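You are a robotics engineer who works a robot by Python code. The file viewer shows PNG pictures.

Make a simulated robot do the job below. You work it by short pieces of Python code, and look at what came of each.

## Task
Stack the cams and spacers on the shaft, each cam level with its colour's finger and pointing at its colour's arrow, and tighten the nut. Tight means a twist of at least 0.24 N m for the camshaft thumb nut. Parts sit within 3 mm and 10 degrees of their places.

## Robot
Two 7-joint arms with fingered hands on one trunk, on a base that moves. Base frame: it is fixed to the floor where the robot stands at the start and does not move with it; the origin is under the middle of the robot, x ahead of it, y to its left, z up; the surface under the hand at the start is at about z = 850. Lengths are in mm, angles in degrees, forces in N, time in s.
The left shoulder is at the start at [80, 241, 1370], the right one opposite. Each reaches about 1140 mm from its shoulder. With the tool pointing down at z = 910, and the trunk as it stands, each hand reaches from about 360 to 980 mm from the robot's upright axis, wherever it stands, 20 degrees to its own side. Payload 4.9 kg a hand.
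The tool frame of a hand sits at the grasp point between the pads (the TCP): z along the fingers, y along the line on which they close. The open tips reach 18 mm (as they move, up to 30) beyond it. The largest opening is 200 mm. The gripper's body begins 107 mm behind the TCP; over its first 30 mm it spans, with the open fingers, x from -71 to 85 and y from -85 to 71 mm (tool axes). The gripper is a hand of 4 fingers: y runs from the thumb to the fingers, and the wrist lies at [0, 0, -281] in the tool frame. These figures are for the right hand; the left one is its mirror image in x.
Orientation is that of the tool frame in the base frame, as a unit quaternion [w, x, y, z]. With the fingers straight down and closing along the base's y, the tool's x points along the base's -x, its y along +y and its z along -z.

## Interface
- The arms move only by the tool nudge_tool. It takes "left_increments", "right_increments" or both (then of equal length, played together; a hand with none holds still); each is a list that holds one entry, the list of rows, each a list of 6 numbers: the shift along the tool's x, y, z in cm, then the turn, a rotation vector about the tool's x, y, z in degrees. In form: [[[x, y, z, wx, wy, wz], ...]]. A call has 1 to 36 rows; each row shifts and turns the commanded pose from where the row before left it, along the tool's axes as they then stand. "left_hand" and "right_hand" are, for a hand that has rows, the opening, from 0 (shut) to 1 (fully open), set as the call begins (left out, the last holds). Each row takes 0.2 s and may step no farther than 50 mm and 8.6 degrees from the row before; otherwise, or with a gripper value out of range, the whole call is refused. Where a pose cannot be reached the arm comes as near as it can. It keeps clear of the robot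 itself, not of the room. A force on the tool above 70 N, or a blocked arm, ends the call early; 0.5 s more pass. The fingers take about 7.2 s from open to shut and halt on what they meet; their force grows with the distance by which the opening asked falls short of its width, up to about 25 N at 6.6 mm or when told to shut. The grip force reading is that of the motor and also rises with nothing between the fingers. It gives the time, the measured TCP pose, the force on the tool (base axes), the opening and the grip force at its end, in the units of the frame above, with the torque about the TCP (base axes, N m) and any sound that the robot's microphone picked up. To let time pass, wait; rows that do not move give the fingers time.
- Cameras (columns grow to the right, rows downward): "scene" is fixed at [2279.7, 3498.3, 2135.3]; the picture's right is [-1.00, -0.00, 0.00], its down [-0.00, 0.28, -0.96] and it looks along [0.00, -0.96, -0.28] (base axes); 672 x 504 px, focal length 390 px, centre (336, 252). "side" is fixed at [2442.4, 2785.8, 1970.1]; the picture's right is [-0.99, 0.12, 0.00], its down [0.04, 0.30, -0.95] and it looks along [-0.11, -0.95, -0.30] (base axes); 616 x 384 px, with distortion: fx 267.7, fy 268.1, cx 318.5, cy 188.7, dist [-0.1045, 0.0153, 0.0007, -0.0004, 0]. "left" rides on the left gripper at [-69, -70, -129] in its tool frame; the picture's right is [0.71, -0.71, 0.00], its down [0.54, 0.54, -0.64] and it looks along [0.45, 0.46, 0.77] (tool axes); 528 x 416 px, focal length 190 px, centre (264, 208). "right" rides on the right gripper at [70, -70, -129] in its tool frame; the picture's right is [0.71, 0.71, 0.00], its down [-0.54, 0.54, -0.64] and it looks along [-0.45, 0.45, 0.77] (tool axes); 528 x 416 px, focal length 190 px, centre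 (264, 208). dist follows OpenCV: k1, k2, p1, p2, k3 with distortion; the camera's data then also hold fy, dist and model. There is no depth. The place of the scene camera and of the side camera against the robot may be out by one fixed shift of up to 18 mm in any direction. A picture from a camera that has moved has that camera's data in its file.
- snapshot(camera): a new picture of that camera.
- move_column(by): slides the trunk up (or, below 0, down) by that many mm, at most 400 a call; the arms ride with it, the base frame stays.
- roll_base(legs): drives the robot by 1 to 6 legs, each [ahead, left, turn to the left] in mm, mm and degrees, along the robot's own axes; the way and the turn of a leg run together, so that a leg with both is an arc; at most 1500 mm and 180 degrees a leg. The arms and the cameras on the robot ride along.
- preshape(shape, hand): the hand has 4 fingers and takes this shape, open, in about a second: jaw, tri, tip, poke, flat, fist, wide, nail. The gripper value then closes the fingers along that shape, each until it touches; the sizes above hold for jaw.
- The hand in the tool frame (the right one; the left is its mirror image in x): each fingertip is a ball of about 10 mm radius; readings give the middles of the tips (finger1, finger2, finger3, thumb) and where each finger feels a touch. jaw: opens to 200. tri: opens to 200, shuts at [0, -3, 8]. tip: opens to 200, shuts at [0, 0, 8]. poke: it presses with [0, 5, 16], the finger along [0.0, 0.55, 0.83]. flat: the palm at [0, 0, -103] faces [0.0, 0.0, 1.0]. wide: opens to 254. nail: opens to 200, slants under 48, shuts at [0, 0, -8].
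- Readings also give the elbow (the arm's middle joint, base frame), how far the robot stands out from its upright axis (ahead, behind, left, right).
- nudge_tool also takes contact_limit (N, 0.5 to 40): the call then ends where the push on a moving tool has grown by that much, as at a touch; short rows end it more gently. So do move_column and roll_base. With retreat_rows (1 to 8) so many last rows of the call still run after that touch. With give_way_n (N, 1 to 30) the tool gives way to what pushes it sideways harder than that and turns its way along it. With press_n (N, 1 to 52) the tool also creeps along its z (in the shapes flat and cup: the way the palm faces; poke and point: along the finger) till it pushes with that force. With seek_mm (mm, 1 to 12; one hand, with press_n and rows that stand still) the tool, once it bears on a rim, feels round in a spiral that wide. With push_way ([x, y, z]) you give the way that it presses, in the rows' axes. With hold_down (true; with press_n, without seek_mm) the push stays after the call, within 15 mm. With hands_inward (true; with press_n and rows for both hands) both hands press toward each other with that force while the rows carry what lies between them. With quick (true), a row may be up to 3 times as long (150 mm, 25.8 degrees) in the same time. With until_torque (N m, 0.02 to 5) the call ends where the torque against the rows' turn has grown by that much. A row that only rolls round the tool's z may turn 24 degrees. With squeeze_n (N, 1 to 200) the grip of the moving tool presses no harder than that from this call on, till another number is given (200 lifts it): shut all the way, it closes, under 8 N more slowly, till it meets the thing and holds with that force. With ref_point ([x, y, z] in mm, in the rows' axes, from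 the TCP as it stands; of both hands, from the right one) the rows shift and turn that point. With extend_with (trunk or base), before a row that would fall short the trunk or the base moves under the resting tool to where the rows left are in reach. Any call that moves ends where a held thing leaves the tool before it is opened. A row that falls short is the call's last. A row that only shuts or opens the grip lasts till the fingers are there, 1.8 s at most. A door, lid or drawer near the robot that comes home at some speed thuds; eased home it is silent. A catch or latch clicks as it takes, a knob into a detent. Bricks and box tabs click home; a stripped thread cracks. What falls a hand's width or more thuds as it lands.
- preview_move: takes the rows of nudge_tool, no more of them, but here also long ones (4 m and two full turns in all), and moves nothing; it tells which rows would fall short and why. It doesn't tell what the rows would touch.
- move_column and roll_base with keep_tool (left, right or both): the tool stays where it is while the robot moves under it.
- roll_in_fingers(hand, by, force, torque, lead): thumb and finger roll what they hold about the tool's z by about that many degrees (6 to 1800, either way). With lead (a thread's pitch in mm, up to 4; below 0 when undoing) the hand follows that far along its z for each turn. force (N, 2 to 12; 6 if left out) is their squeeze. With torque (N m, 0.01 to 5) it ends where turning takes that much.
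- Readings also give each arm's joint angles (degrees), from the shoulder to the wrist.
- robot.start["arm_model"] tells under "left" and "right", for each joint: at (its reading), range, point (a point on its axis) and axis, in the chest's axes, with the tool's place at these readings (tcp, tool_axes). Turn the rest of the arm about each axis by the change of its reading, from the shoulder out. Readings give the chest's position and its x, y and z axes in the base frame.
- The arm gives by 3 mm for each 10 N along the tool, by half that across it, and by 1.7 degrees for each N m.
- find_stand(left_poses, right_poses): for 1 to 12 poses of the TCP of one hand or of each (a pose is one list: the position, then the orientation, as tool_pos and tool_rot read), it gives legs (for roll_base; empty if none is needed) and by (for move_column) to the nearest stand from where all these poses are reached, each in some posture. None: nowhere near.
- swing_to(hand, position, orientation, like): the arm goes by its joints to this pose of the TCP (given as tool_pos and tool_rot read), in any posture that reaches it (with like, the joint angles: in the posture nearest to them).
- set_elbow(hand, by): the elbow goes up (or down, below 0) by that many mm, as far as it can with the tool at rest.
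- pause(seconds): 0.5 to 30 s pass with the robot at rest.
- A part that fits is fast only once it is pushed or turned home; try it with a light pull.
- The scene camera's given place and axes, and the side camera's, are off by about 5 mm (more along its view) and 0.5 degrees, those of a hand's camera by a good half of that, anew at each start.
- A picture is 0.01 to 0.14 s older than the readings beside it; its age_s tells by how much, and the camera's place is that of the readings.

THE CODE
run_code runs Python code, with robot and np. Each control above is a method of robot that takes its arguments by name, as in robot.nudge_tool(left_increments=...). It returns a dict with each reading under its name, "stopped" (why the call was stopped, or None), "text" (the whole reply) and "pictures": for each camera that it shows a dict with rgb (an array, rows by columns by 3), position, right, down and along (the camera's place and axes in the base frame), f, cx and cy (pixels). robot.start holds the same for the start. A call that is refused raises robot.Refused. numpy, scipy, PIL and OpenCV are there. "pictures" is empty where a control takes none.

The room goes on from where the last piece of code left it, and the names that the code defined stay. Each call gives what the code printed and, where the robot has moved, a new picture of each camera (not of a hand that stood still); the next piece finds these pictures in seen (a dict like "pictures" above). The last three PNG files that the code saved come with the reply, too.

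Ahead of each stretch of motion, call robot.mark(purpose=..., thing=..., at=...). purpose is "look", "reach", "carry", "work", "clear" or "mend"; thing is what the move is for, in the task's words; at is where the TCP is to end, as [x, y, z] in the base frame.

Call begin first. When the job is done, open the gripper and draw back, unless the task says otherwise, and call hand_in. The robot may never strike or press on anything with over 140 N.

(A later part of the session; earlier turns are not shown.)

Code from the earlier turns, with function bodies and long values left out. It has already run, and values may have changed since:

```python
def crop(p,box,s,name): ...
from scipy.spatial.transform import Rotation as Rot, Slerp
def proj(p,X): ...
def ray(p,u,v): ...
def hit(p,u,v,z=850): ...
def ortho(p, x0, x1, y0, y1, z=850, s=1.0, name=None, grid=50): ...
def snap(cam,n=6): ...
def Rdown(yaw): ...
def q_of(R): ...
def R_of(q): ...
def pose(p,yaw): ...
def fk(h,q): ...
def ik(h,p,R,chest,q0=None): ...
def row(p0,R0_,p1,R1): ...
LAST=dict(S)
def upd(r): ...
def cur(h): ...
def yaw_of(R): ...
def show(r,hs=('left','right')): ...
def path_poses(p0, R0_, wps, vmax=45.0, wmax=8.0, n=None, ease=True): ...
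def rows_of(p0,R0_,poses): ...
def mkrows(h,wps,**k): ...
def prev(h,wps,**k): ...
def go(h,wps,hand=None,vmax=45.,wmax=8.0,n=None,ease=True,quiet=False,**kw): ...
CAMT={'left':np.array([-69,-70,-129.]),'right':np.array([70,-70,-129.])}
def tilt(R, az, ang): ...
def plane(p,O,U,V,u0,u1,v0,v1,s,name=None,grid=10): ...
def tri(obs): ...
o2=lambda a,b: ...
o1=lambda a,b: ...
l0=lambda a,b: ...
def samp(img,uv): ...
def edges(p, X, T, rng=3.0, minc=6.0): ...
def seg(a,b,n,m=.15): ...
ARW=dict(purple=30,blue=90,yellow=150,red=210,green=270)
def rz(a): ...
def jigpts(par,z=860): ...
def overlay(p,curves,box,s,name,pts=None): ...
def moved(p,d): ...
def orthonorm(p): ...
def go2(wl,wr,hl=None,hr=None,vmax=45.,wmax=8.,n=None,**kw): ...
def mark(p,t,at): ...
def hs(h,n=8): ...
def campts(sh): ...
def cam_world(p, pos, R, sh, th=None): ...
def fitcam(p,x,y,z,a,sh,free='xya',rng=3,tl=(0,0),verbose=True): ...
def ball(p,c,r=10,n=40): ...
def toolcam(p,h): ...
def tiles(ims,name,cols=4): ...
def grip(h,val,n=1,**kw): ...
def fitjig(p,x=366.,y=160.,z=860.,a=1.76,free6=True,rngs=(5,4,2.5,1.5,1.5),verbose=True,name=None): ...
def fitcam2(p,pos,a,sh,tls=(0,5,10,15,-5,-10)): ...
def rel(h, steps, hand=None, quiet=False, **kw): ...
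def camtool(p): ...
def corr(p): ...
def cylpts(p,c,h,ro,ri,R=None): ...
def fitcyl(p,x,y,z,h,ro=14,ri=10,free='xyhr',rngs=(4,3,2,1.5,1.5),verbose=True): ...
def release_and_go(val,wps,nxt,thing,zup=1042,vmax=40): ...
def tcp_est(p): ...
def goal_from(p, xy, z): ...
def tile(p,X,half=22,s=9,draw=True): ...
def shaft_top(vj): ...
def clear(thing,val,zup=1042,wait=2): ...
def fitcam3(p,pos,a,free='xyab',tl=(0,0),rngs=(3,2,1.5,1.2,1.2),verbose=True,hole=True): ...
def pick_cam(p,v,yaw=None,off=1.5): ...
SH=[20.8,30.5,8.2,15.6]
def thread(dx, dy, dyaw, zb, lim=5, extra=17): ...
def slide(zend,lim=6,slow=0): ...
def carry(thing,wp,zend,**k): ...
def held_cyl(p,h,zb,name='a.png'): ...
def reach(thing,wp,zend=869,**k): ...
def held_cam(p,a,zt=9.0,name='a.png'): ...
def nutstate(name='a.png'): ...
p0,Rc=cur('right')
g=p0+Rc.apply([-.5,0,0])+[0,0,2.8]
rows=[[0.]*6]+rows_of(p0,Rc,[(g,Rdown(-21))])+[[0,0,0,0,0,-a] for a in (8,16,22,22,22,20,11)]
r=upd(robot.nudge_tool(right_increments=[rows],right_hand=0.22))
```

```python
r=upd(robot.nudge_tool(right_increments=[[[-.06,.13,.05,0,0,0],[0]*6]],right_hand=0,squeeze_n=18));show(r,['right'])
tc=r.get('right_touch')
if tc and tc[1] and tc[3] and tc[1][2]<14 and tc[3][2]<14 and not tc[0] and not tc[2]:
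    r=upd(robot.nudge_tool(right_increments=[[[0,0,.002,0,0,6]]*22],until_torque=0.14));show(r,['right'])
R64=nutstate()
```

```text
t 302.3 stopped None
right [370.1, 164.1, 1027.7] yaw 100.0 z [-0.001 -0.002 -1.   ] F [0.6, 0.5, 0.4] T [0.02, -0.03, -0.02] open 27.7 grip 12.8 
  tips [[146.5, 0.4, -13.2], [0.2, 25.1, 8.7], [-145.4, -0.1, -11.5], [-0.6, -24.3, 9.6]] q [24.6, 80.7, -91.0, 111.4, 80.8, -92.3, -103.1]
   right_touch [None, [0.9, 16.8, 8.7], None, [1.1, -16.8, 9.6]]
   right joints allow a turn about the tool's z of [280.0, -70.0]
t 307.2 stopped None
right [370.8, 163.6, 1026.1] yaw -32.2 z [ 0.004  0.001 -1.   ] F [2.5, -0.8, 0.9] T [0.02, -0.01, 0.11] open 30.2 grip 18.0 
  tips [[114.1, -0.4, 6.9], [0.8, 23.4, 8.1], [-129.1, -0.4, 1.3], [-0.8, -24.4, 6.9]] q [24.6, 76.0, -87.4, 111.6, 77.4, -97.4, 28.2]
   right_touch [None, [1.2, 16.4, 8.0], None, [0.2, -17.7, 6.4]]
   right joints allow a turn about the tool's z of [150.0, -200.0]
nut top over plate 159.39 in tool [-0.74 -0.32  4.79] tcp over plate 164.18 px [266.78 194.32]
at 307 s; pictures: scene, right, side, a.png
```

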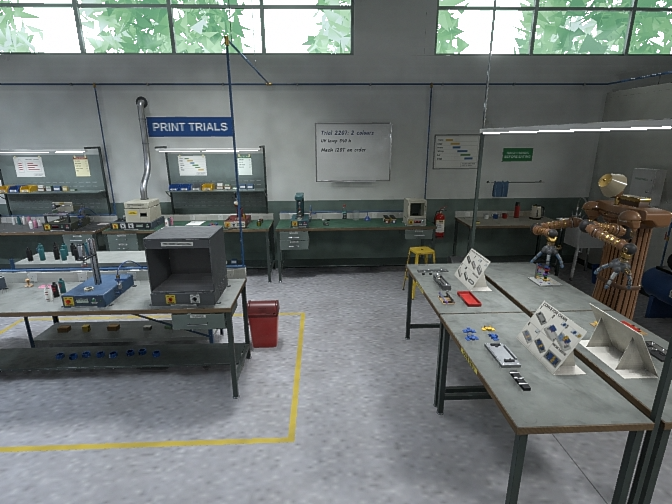

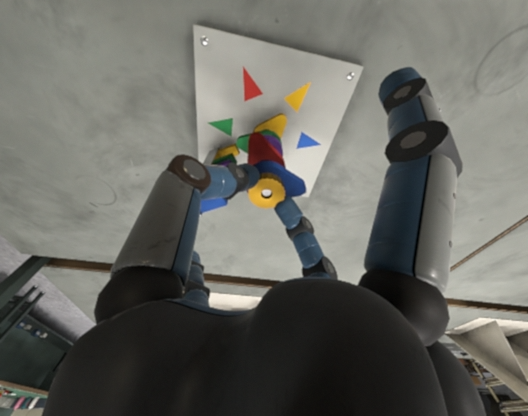

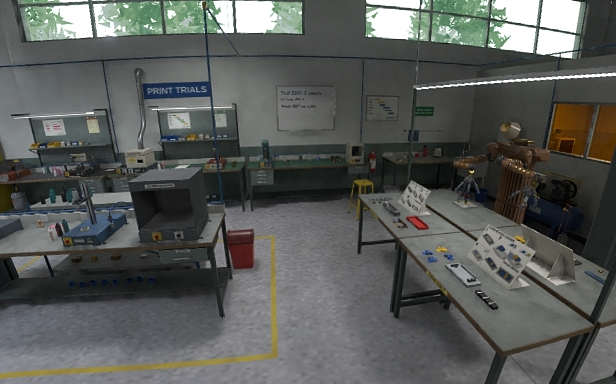

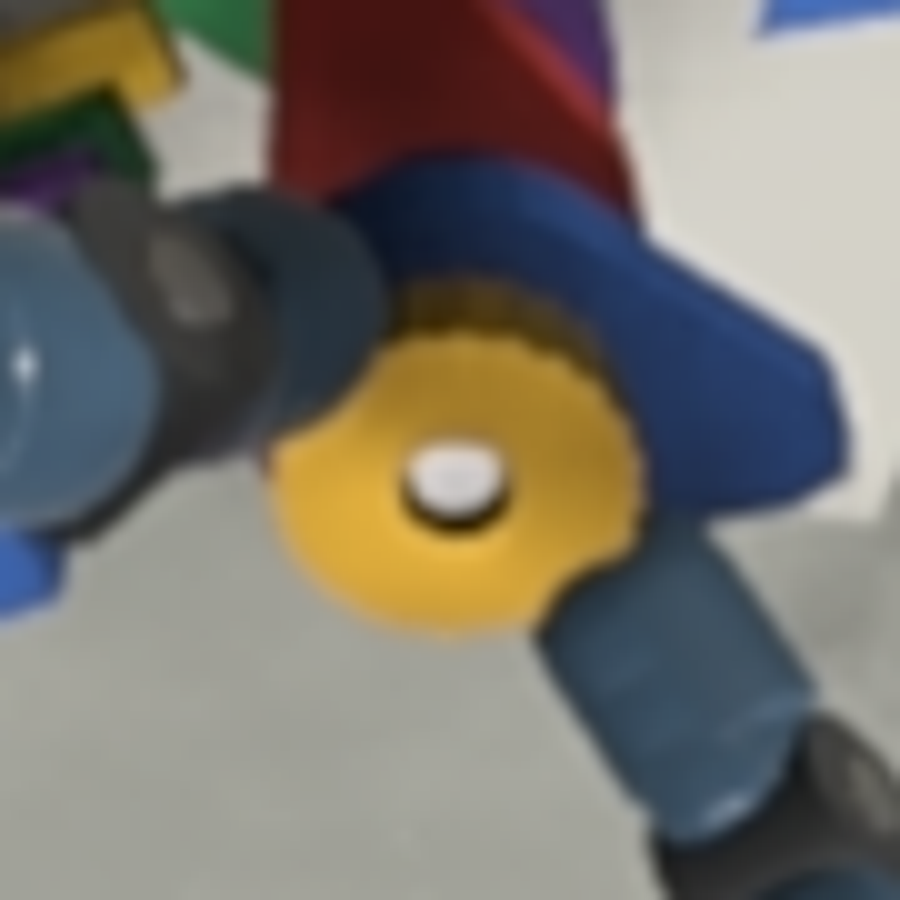

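```python
r=upd(robot.nudge_tool(right_increments=[[[0,0,0,0,0,3]]*22+[[0]*6]*2],until_torque=0.20));show(r,['right'])
Ts=[]
for i in range(2):
    r=upd(robot.pause(seconds=0.5));Ts.append(r['right_torque'])
print(Ts);show(r,['right'])
R65=nutstate()
```

```text
t 312.9 stopped None
right [371.0, 165.0, 1026.3] yaw -97.7 z [-0.    -0.003 -1.   ] F [2.3, -0.2, -0.2] T [0.02, -0.04, 0.29] open 30.3 grip 18.2 
  tips [[114.1, -0.4, 6.9], [0.8, 23.4, 8.1], [-129.1, -0.4, 1.3], [0.6, -22.9, 6.6]] q [24.3, 74.2, -86.1, 111.4, 76.2, -99.3, 93.3]
   left_mean force [-0.1, -0.21, -0.03]
   right_mean force [2.11, 0.33, -0.02]
   right_touch [None, [0.6, 16.9, 8.4], None, [1.4, -16.5, 6.7]]
   right joints allow a turn about the tool's z of [80.0, -260.0]
[[0.02, -0.01, 0.29], [-0.03, -0.05, 0.31]]
t 313.9 stopped None
right [371.1, 165.2, 1026.3] yaw -97.7 z [ 0.003 -0.003 -1.   ] F [2.5, 1.6, 0.6] T [-0.03, -0.05, 0.31] open 30.5 grip 18.1 
  tips [[114.1, -0.4, 6.9], [-0.7, 22.4, 8.2], [-129.1, -0.4, 1.3], [0.6, -22.9, 6.6]] q [24.3, 74.2, -86.1, 111.4, 76.2, -99.2, 93.3]
   left_mean force [0.04, 0.23, 0.2]
   right_mean force [2.38, 1.1, 0.43]
   right_touch [None, [-0.1, 15.9, 8.2], None, [-0.2, -17.4, 7.4]]
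nut top over plate 158.01 in tool [-2.31  0.63  5.67] tcp over plate 163.66 px [266.28 195.36]
at 314 s; pictures: scene, right, side, a.png
```

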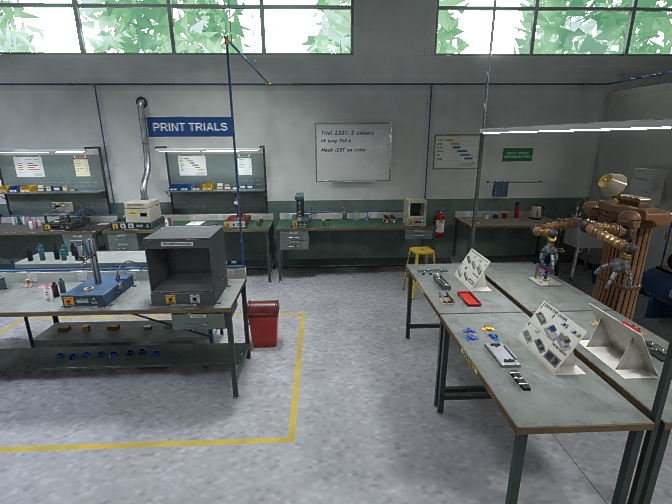

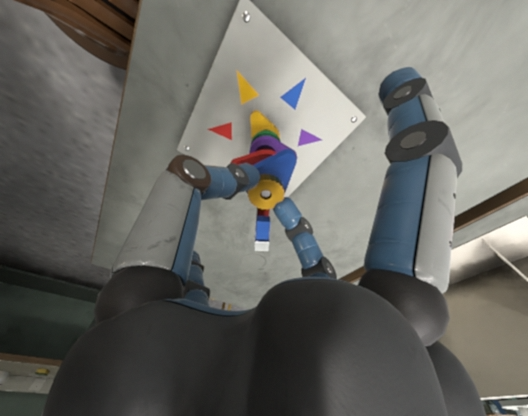

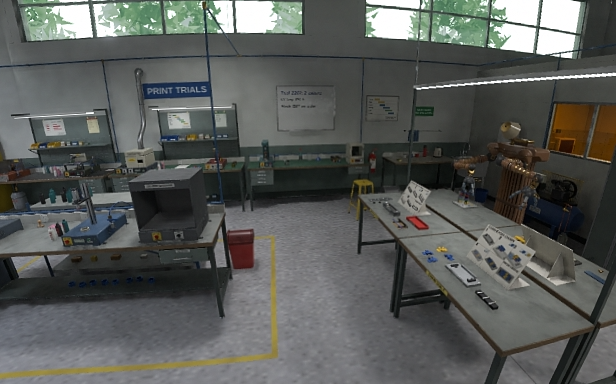

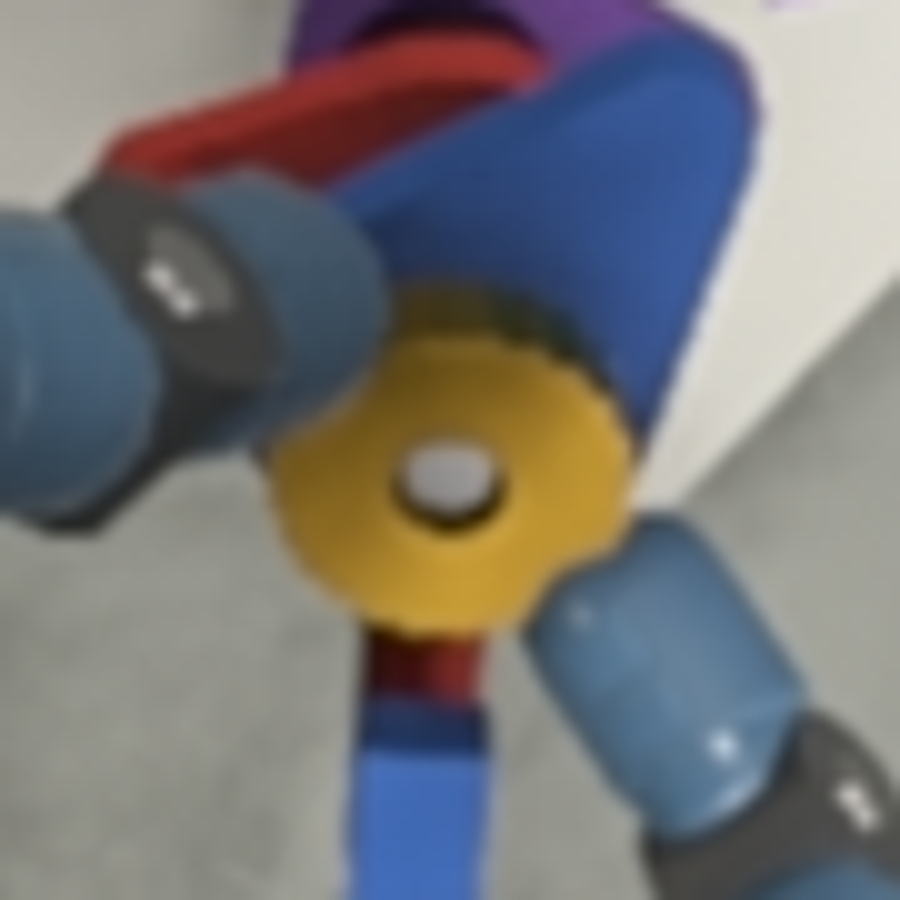

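```python
r=upd(robot.nudge_tool(right_increments=[[[0,0,0,0,0,3]]*3+[[0]*6]*2],until_torque=0.10));show(r,['right'])
print([l for l in r['text'].split('\n') if 'sound' in l or 'heard' in l])
if r['right_torque'][2]>0.27:
    p0,Rc=cur('right')
    # end pose: back and to the right, camera side-on to shaft and post
    Re=tilt(Rdown(-13),32,20);Ce=np.array([385-225*np.cos(np.radians(32)),140-225*np.sin(np.radians(32)),1150.]);pe=Ce-Re.apply(CAMT['right']);print(pe)
    wp=[(p0+[0,0,35],Rdown(-104)),([345,140,1085],tilt(Rdown(-60),32,8)),(pe,Re)]
    poses=path_poses(p0,Rc,wp)
    tips=np.array([[146,0,-13],[0,45,8],[-146,0,-13],[0,-45,8]])
    print([round((R.apply(tips)+p)[:,2].min()-11) for p,R in poses],(Re.apply(tips)+pe).round())
    rows=[[0.]*6]*3+rows_of(p0,Rc,poses);print(robot.preview_move(right_increments=[rows])['text'])
```

```text
t 315.4 stopped None
right [371.4, 165.1, 1026.2] yaw -106.6 z [ 0.002 -0.006 -1.   ] F [3.5, -0.8, -0.9] T [-0.01, -0.03, 0.32] open 30.4 grip 17.7 
  tips [[114.1, -0.4, 6.9], [0.8, 23.0, 8.0], [-129.1, -0.4, 1.3], [0.6, -22.9, 6.6]] q [24.2, 73.3, -85.4, 111.3, 75.5, -100.3, 101.9]
   left_mean force [0.04, -0.17, 0.37]
   right_mean force [2.67, -0.35, 0.16]
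   right_touch [None, [-1.2, 16.8, 8.1], None, [0.8, -16.9, 6.6]]
   right joints allow a turn about the tool's z of [70.0, -270.0]
[]
[ 310.49509231   93.44416662 1062.63791869]
[1018, 1044, 1051, 1055, 1059, 1060, 1060, 1059, 1057, 1054, 1051, 1046, 1040, 1032, 1029] [[ 170.  127. 1040.]
 [ 321.  138. 1066.]
 [ 444.   55. 1110.]
 [ 304.   52. 1044.]]
every row is in reach
right fingertips at the last pose, as now bent (base frame): [[203.0, 124.0, 1029.0], [315.0, 116.0, 1061.0], [429.0, 60.0, 1093.0], [306.0, 72.0, 1051.0]]
at 315 s; pictures: scene, right, side
```

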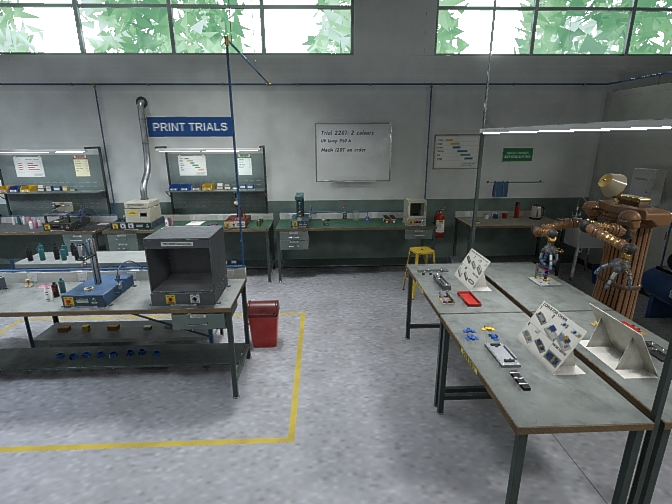

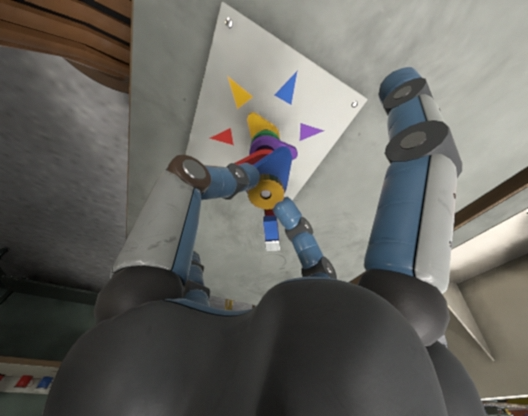

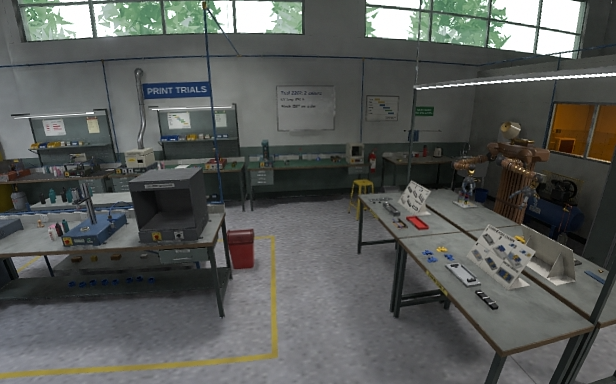

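```python
Ce=np.array([385-285*np.cos(np.radians(32)),140-285*np.sin(np.radians(32)),1195.]);pe=Ce-Re.apply(CAMT['right']);print(pe)
wp=[(p0+[0,0,35],Rdown(-104)),([325,128,1100],tilt(Rdown(-60),32,8)),(pe,Re)]
rows=[[0.]*6]*4+rows_of(p0,Rc,path_poses(p0,Rc,wp));t=robot.preview_move(right_increments=[rows])['text'];print(t)
if t.startswith('every'):
    mark('clear','camshaft thumb nut',pe)
    r=upd(robot.nudge_tool(right_increments=[rows],right_hand=0.7));show(r,['right'])
    R66=hs('right',12);pc=corr(R66);vj,Xj=fitjig(pc,370.5,163.5,861.5)
    Rj=Rot.from_rotvec(np.radians([vj[4],vj[5],0]))*rz(vj[3])
    plane(pc,vj[:3],Rj.apply(rz(-60).apply([1,0,0])),Rj.apply([0,0,1]),-60,110,-30,185,5,'a.png')
    cs=[]
    for k,h in dict(yellow=22,green=56,purple=76,red=117,blue=144).items():
        cs.append(Rj.apply(rz(ARW[k]).apply(campts(SH)[0][:86])+[0,0,h])+vj[:3])
    u,w=proj(pc,vj[:3]+[10,-15,70]);overlay(pc,cs,(int(u)-60,int(w)-65,int(u)+60,int(w)+50),9,'b.png')
```

```text
[ 259.61220654   61.64901076 1107.63791869]
right hand would fall short: row 18, 19 (row 18: joint 4 at its end (1 is at the shoulder); short by 5.0 mm and 2.0 degrees; the last pose is in reach with the trunk moved by -100.0 mm; with extend_with the robot looks for a place from which the rows are in reach)
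right fingertips at the last pose, as now bent (base frame): [[152.0, 93.0, 1074.0], [264.0, 85.0, 1106.0], [378.0, 29.0, 1138.0], [255.0, 41.0, 1096.0]]
at 315 s; pictures: scene, side
```

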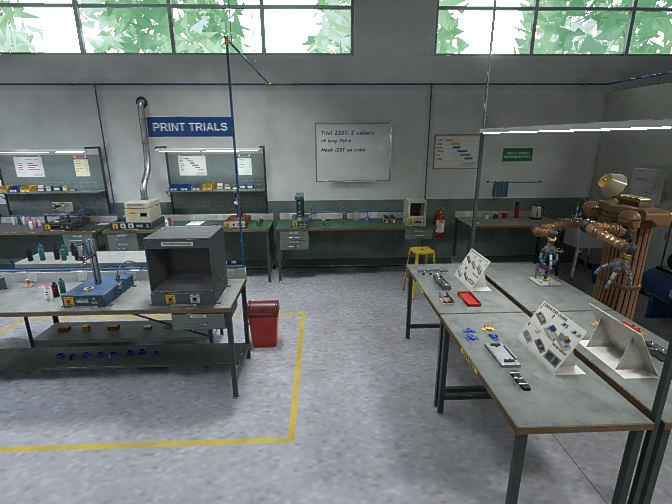

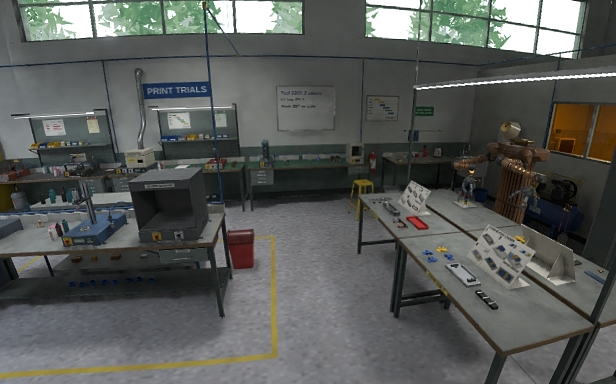

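```python
Re=tilt(Rdown(-16),32,15);pe=np.array([265.,75,1105])
wp=[(p0+[0,0,35],Rdown(-104)),([325,130,1098],tilt(Rdown(-60),32,7)),(pe,Re)]
rows=[[0.]*6]*4+rows_of(p0,Rc,path_poses(p0,Rc,wp));t=robot.preview_move(right_increments=[rows])['text'];print(t)
if t.startswith('every'):
    mark('clear','camshaft thumb nut',pe)
    r=upd(robot.nudge_tool(right_increments=[rows],right_hand=0.7));show(r,['right'])
    R66=hs('right',12);pc=corr(R66);vj,Xj=fitjig(pc,370.5,163.5,861.5)
    Rj=Rot.from_rotvec(np.radians([vj[4],vj[5],0]))*rz(vj[3])
    plane(pc,vj[:3],Rj.apply(rz(-60).apply([1,0,0])),Rj.apply([0,0,1]),-60,110,-30,185,5,'a.png')
    cs=[];HH=dict(yellow=21,green=55,purple=75,red=116,blue=143)
    for k,h in HH.items():
        cs.append(Rj.apply(rz(ARW[k]).apply(campts(SH)[0][:86])+[0,0,h])+vj[:3])
        b=[(47,-10,h),(79,-10,h),(79,10,h),(47,10,h)]
        cs.append(Rj.apply(rz(-60).apply(np.vstack([seg(b[i],b[(i+1)%4],9,0)[0] for i in range(4)])))+vj[:3])
    u,w=proj(pc,vj[:3]+[10,-15,70]);overlay(pc,cs,(int(u)-55,int(w)-55,int(u)+55,int(w)+55),10,'b.png')
```

```text
every row is in reach
right fingertips at the last pose, as now bent (base frame): [[156.0, 110.0, 1080.0], [271.0, 98.0, 1103.0], [384.0, 37.0, 1127.0], [258.0, 54.0, 1095.0]]
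t 321.1 stopped None
right [262.4, 75.8, 1106.5] yaw -15.9 z [ 0.213  0.141 -0.967] F [-0.2, 0.3, -0.1] T [0.01, -0.01, -0.01] open 140.0 grip 0.0 
  tips [[146.0, 0.3, -12.9], [1.0, 79.6, 7.7], [-146.4, 0.2, -13.1], [-0.2, -79.8, 8.7]] q [43.1, 84.8, -86.5, 144.5, 75.8, -90.7, 27.3]
   right joints allow a turn about the tool's z of [150.0, -200.0]
jig [371.77 165.98 860.94   2.2    0.21   0.18] res 0.11 149
at 321 s; pictures: scene, right, side, a.png, b.png
```

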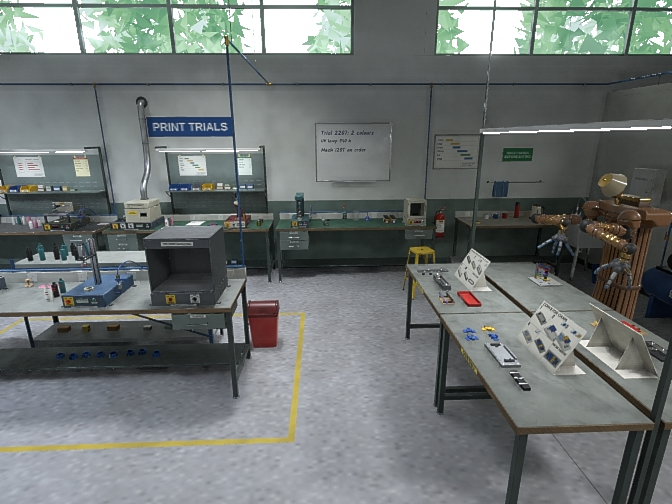

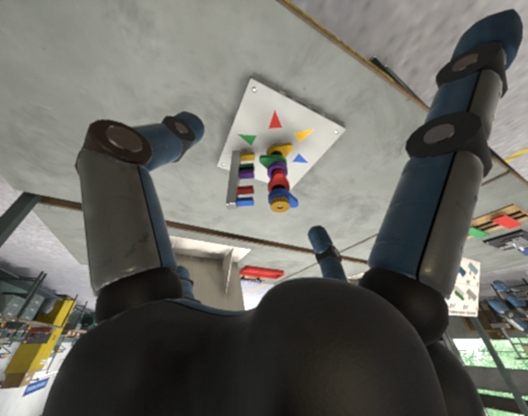

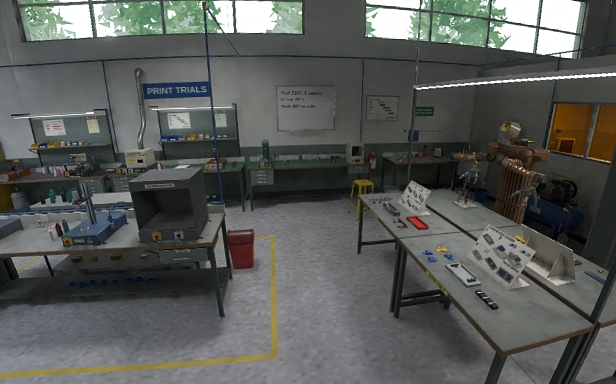

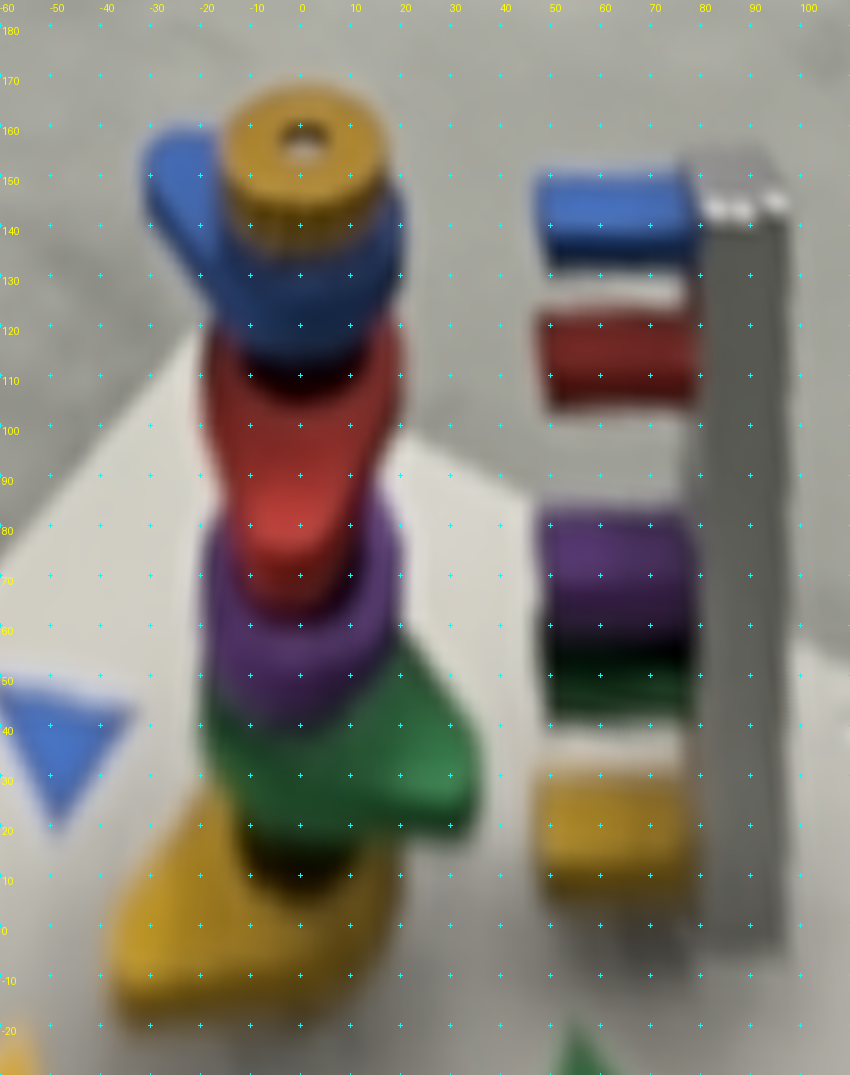

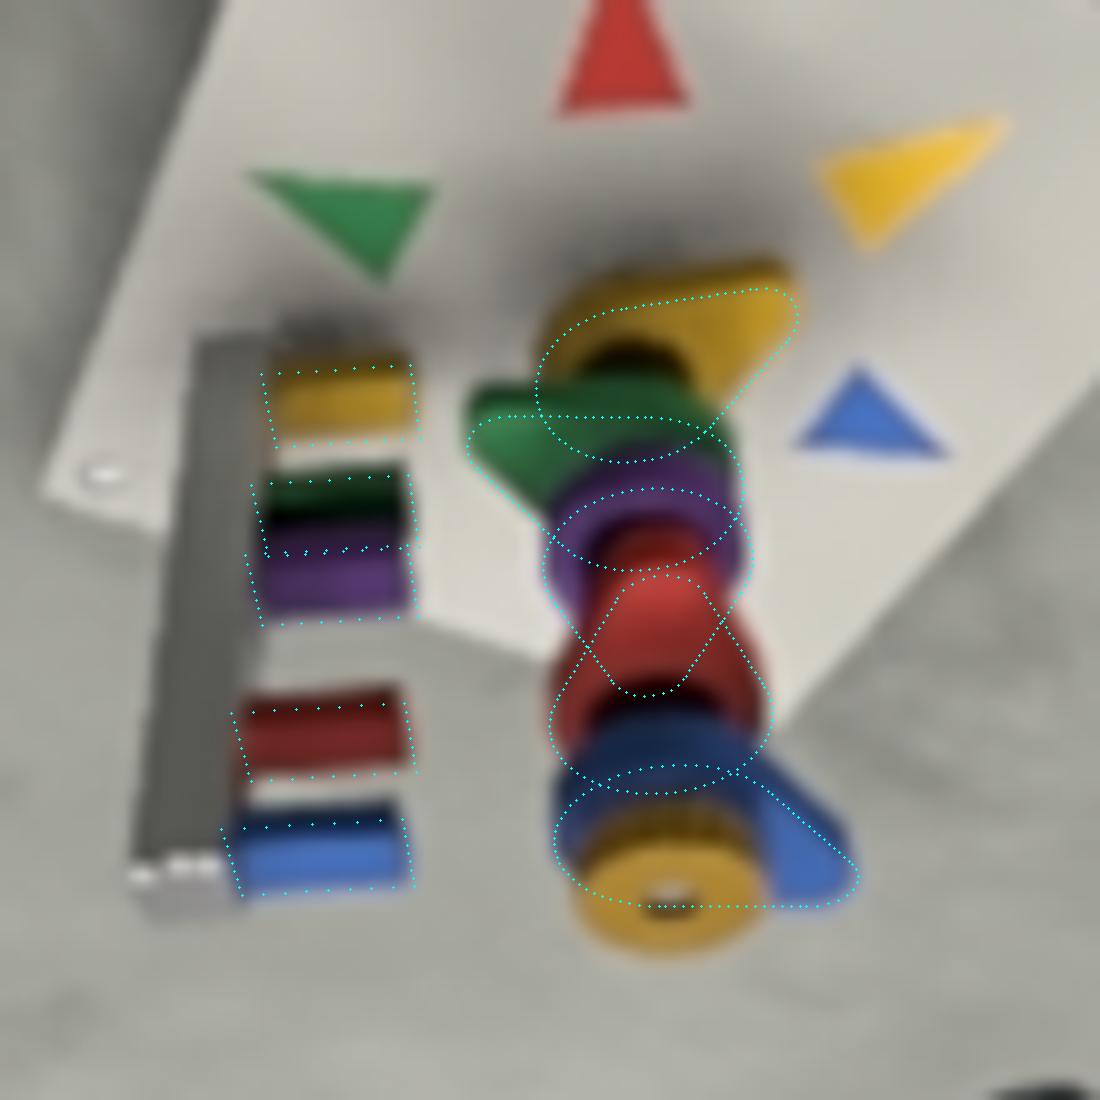

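Request:
hand_in()

```text
Handed in.
```

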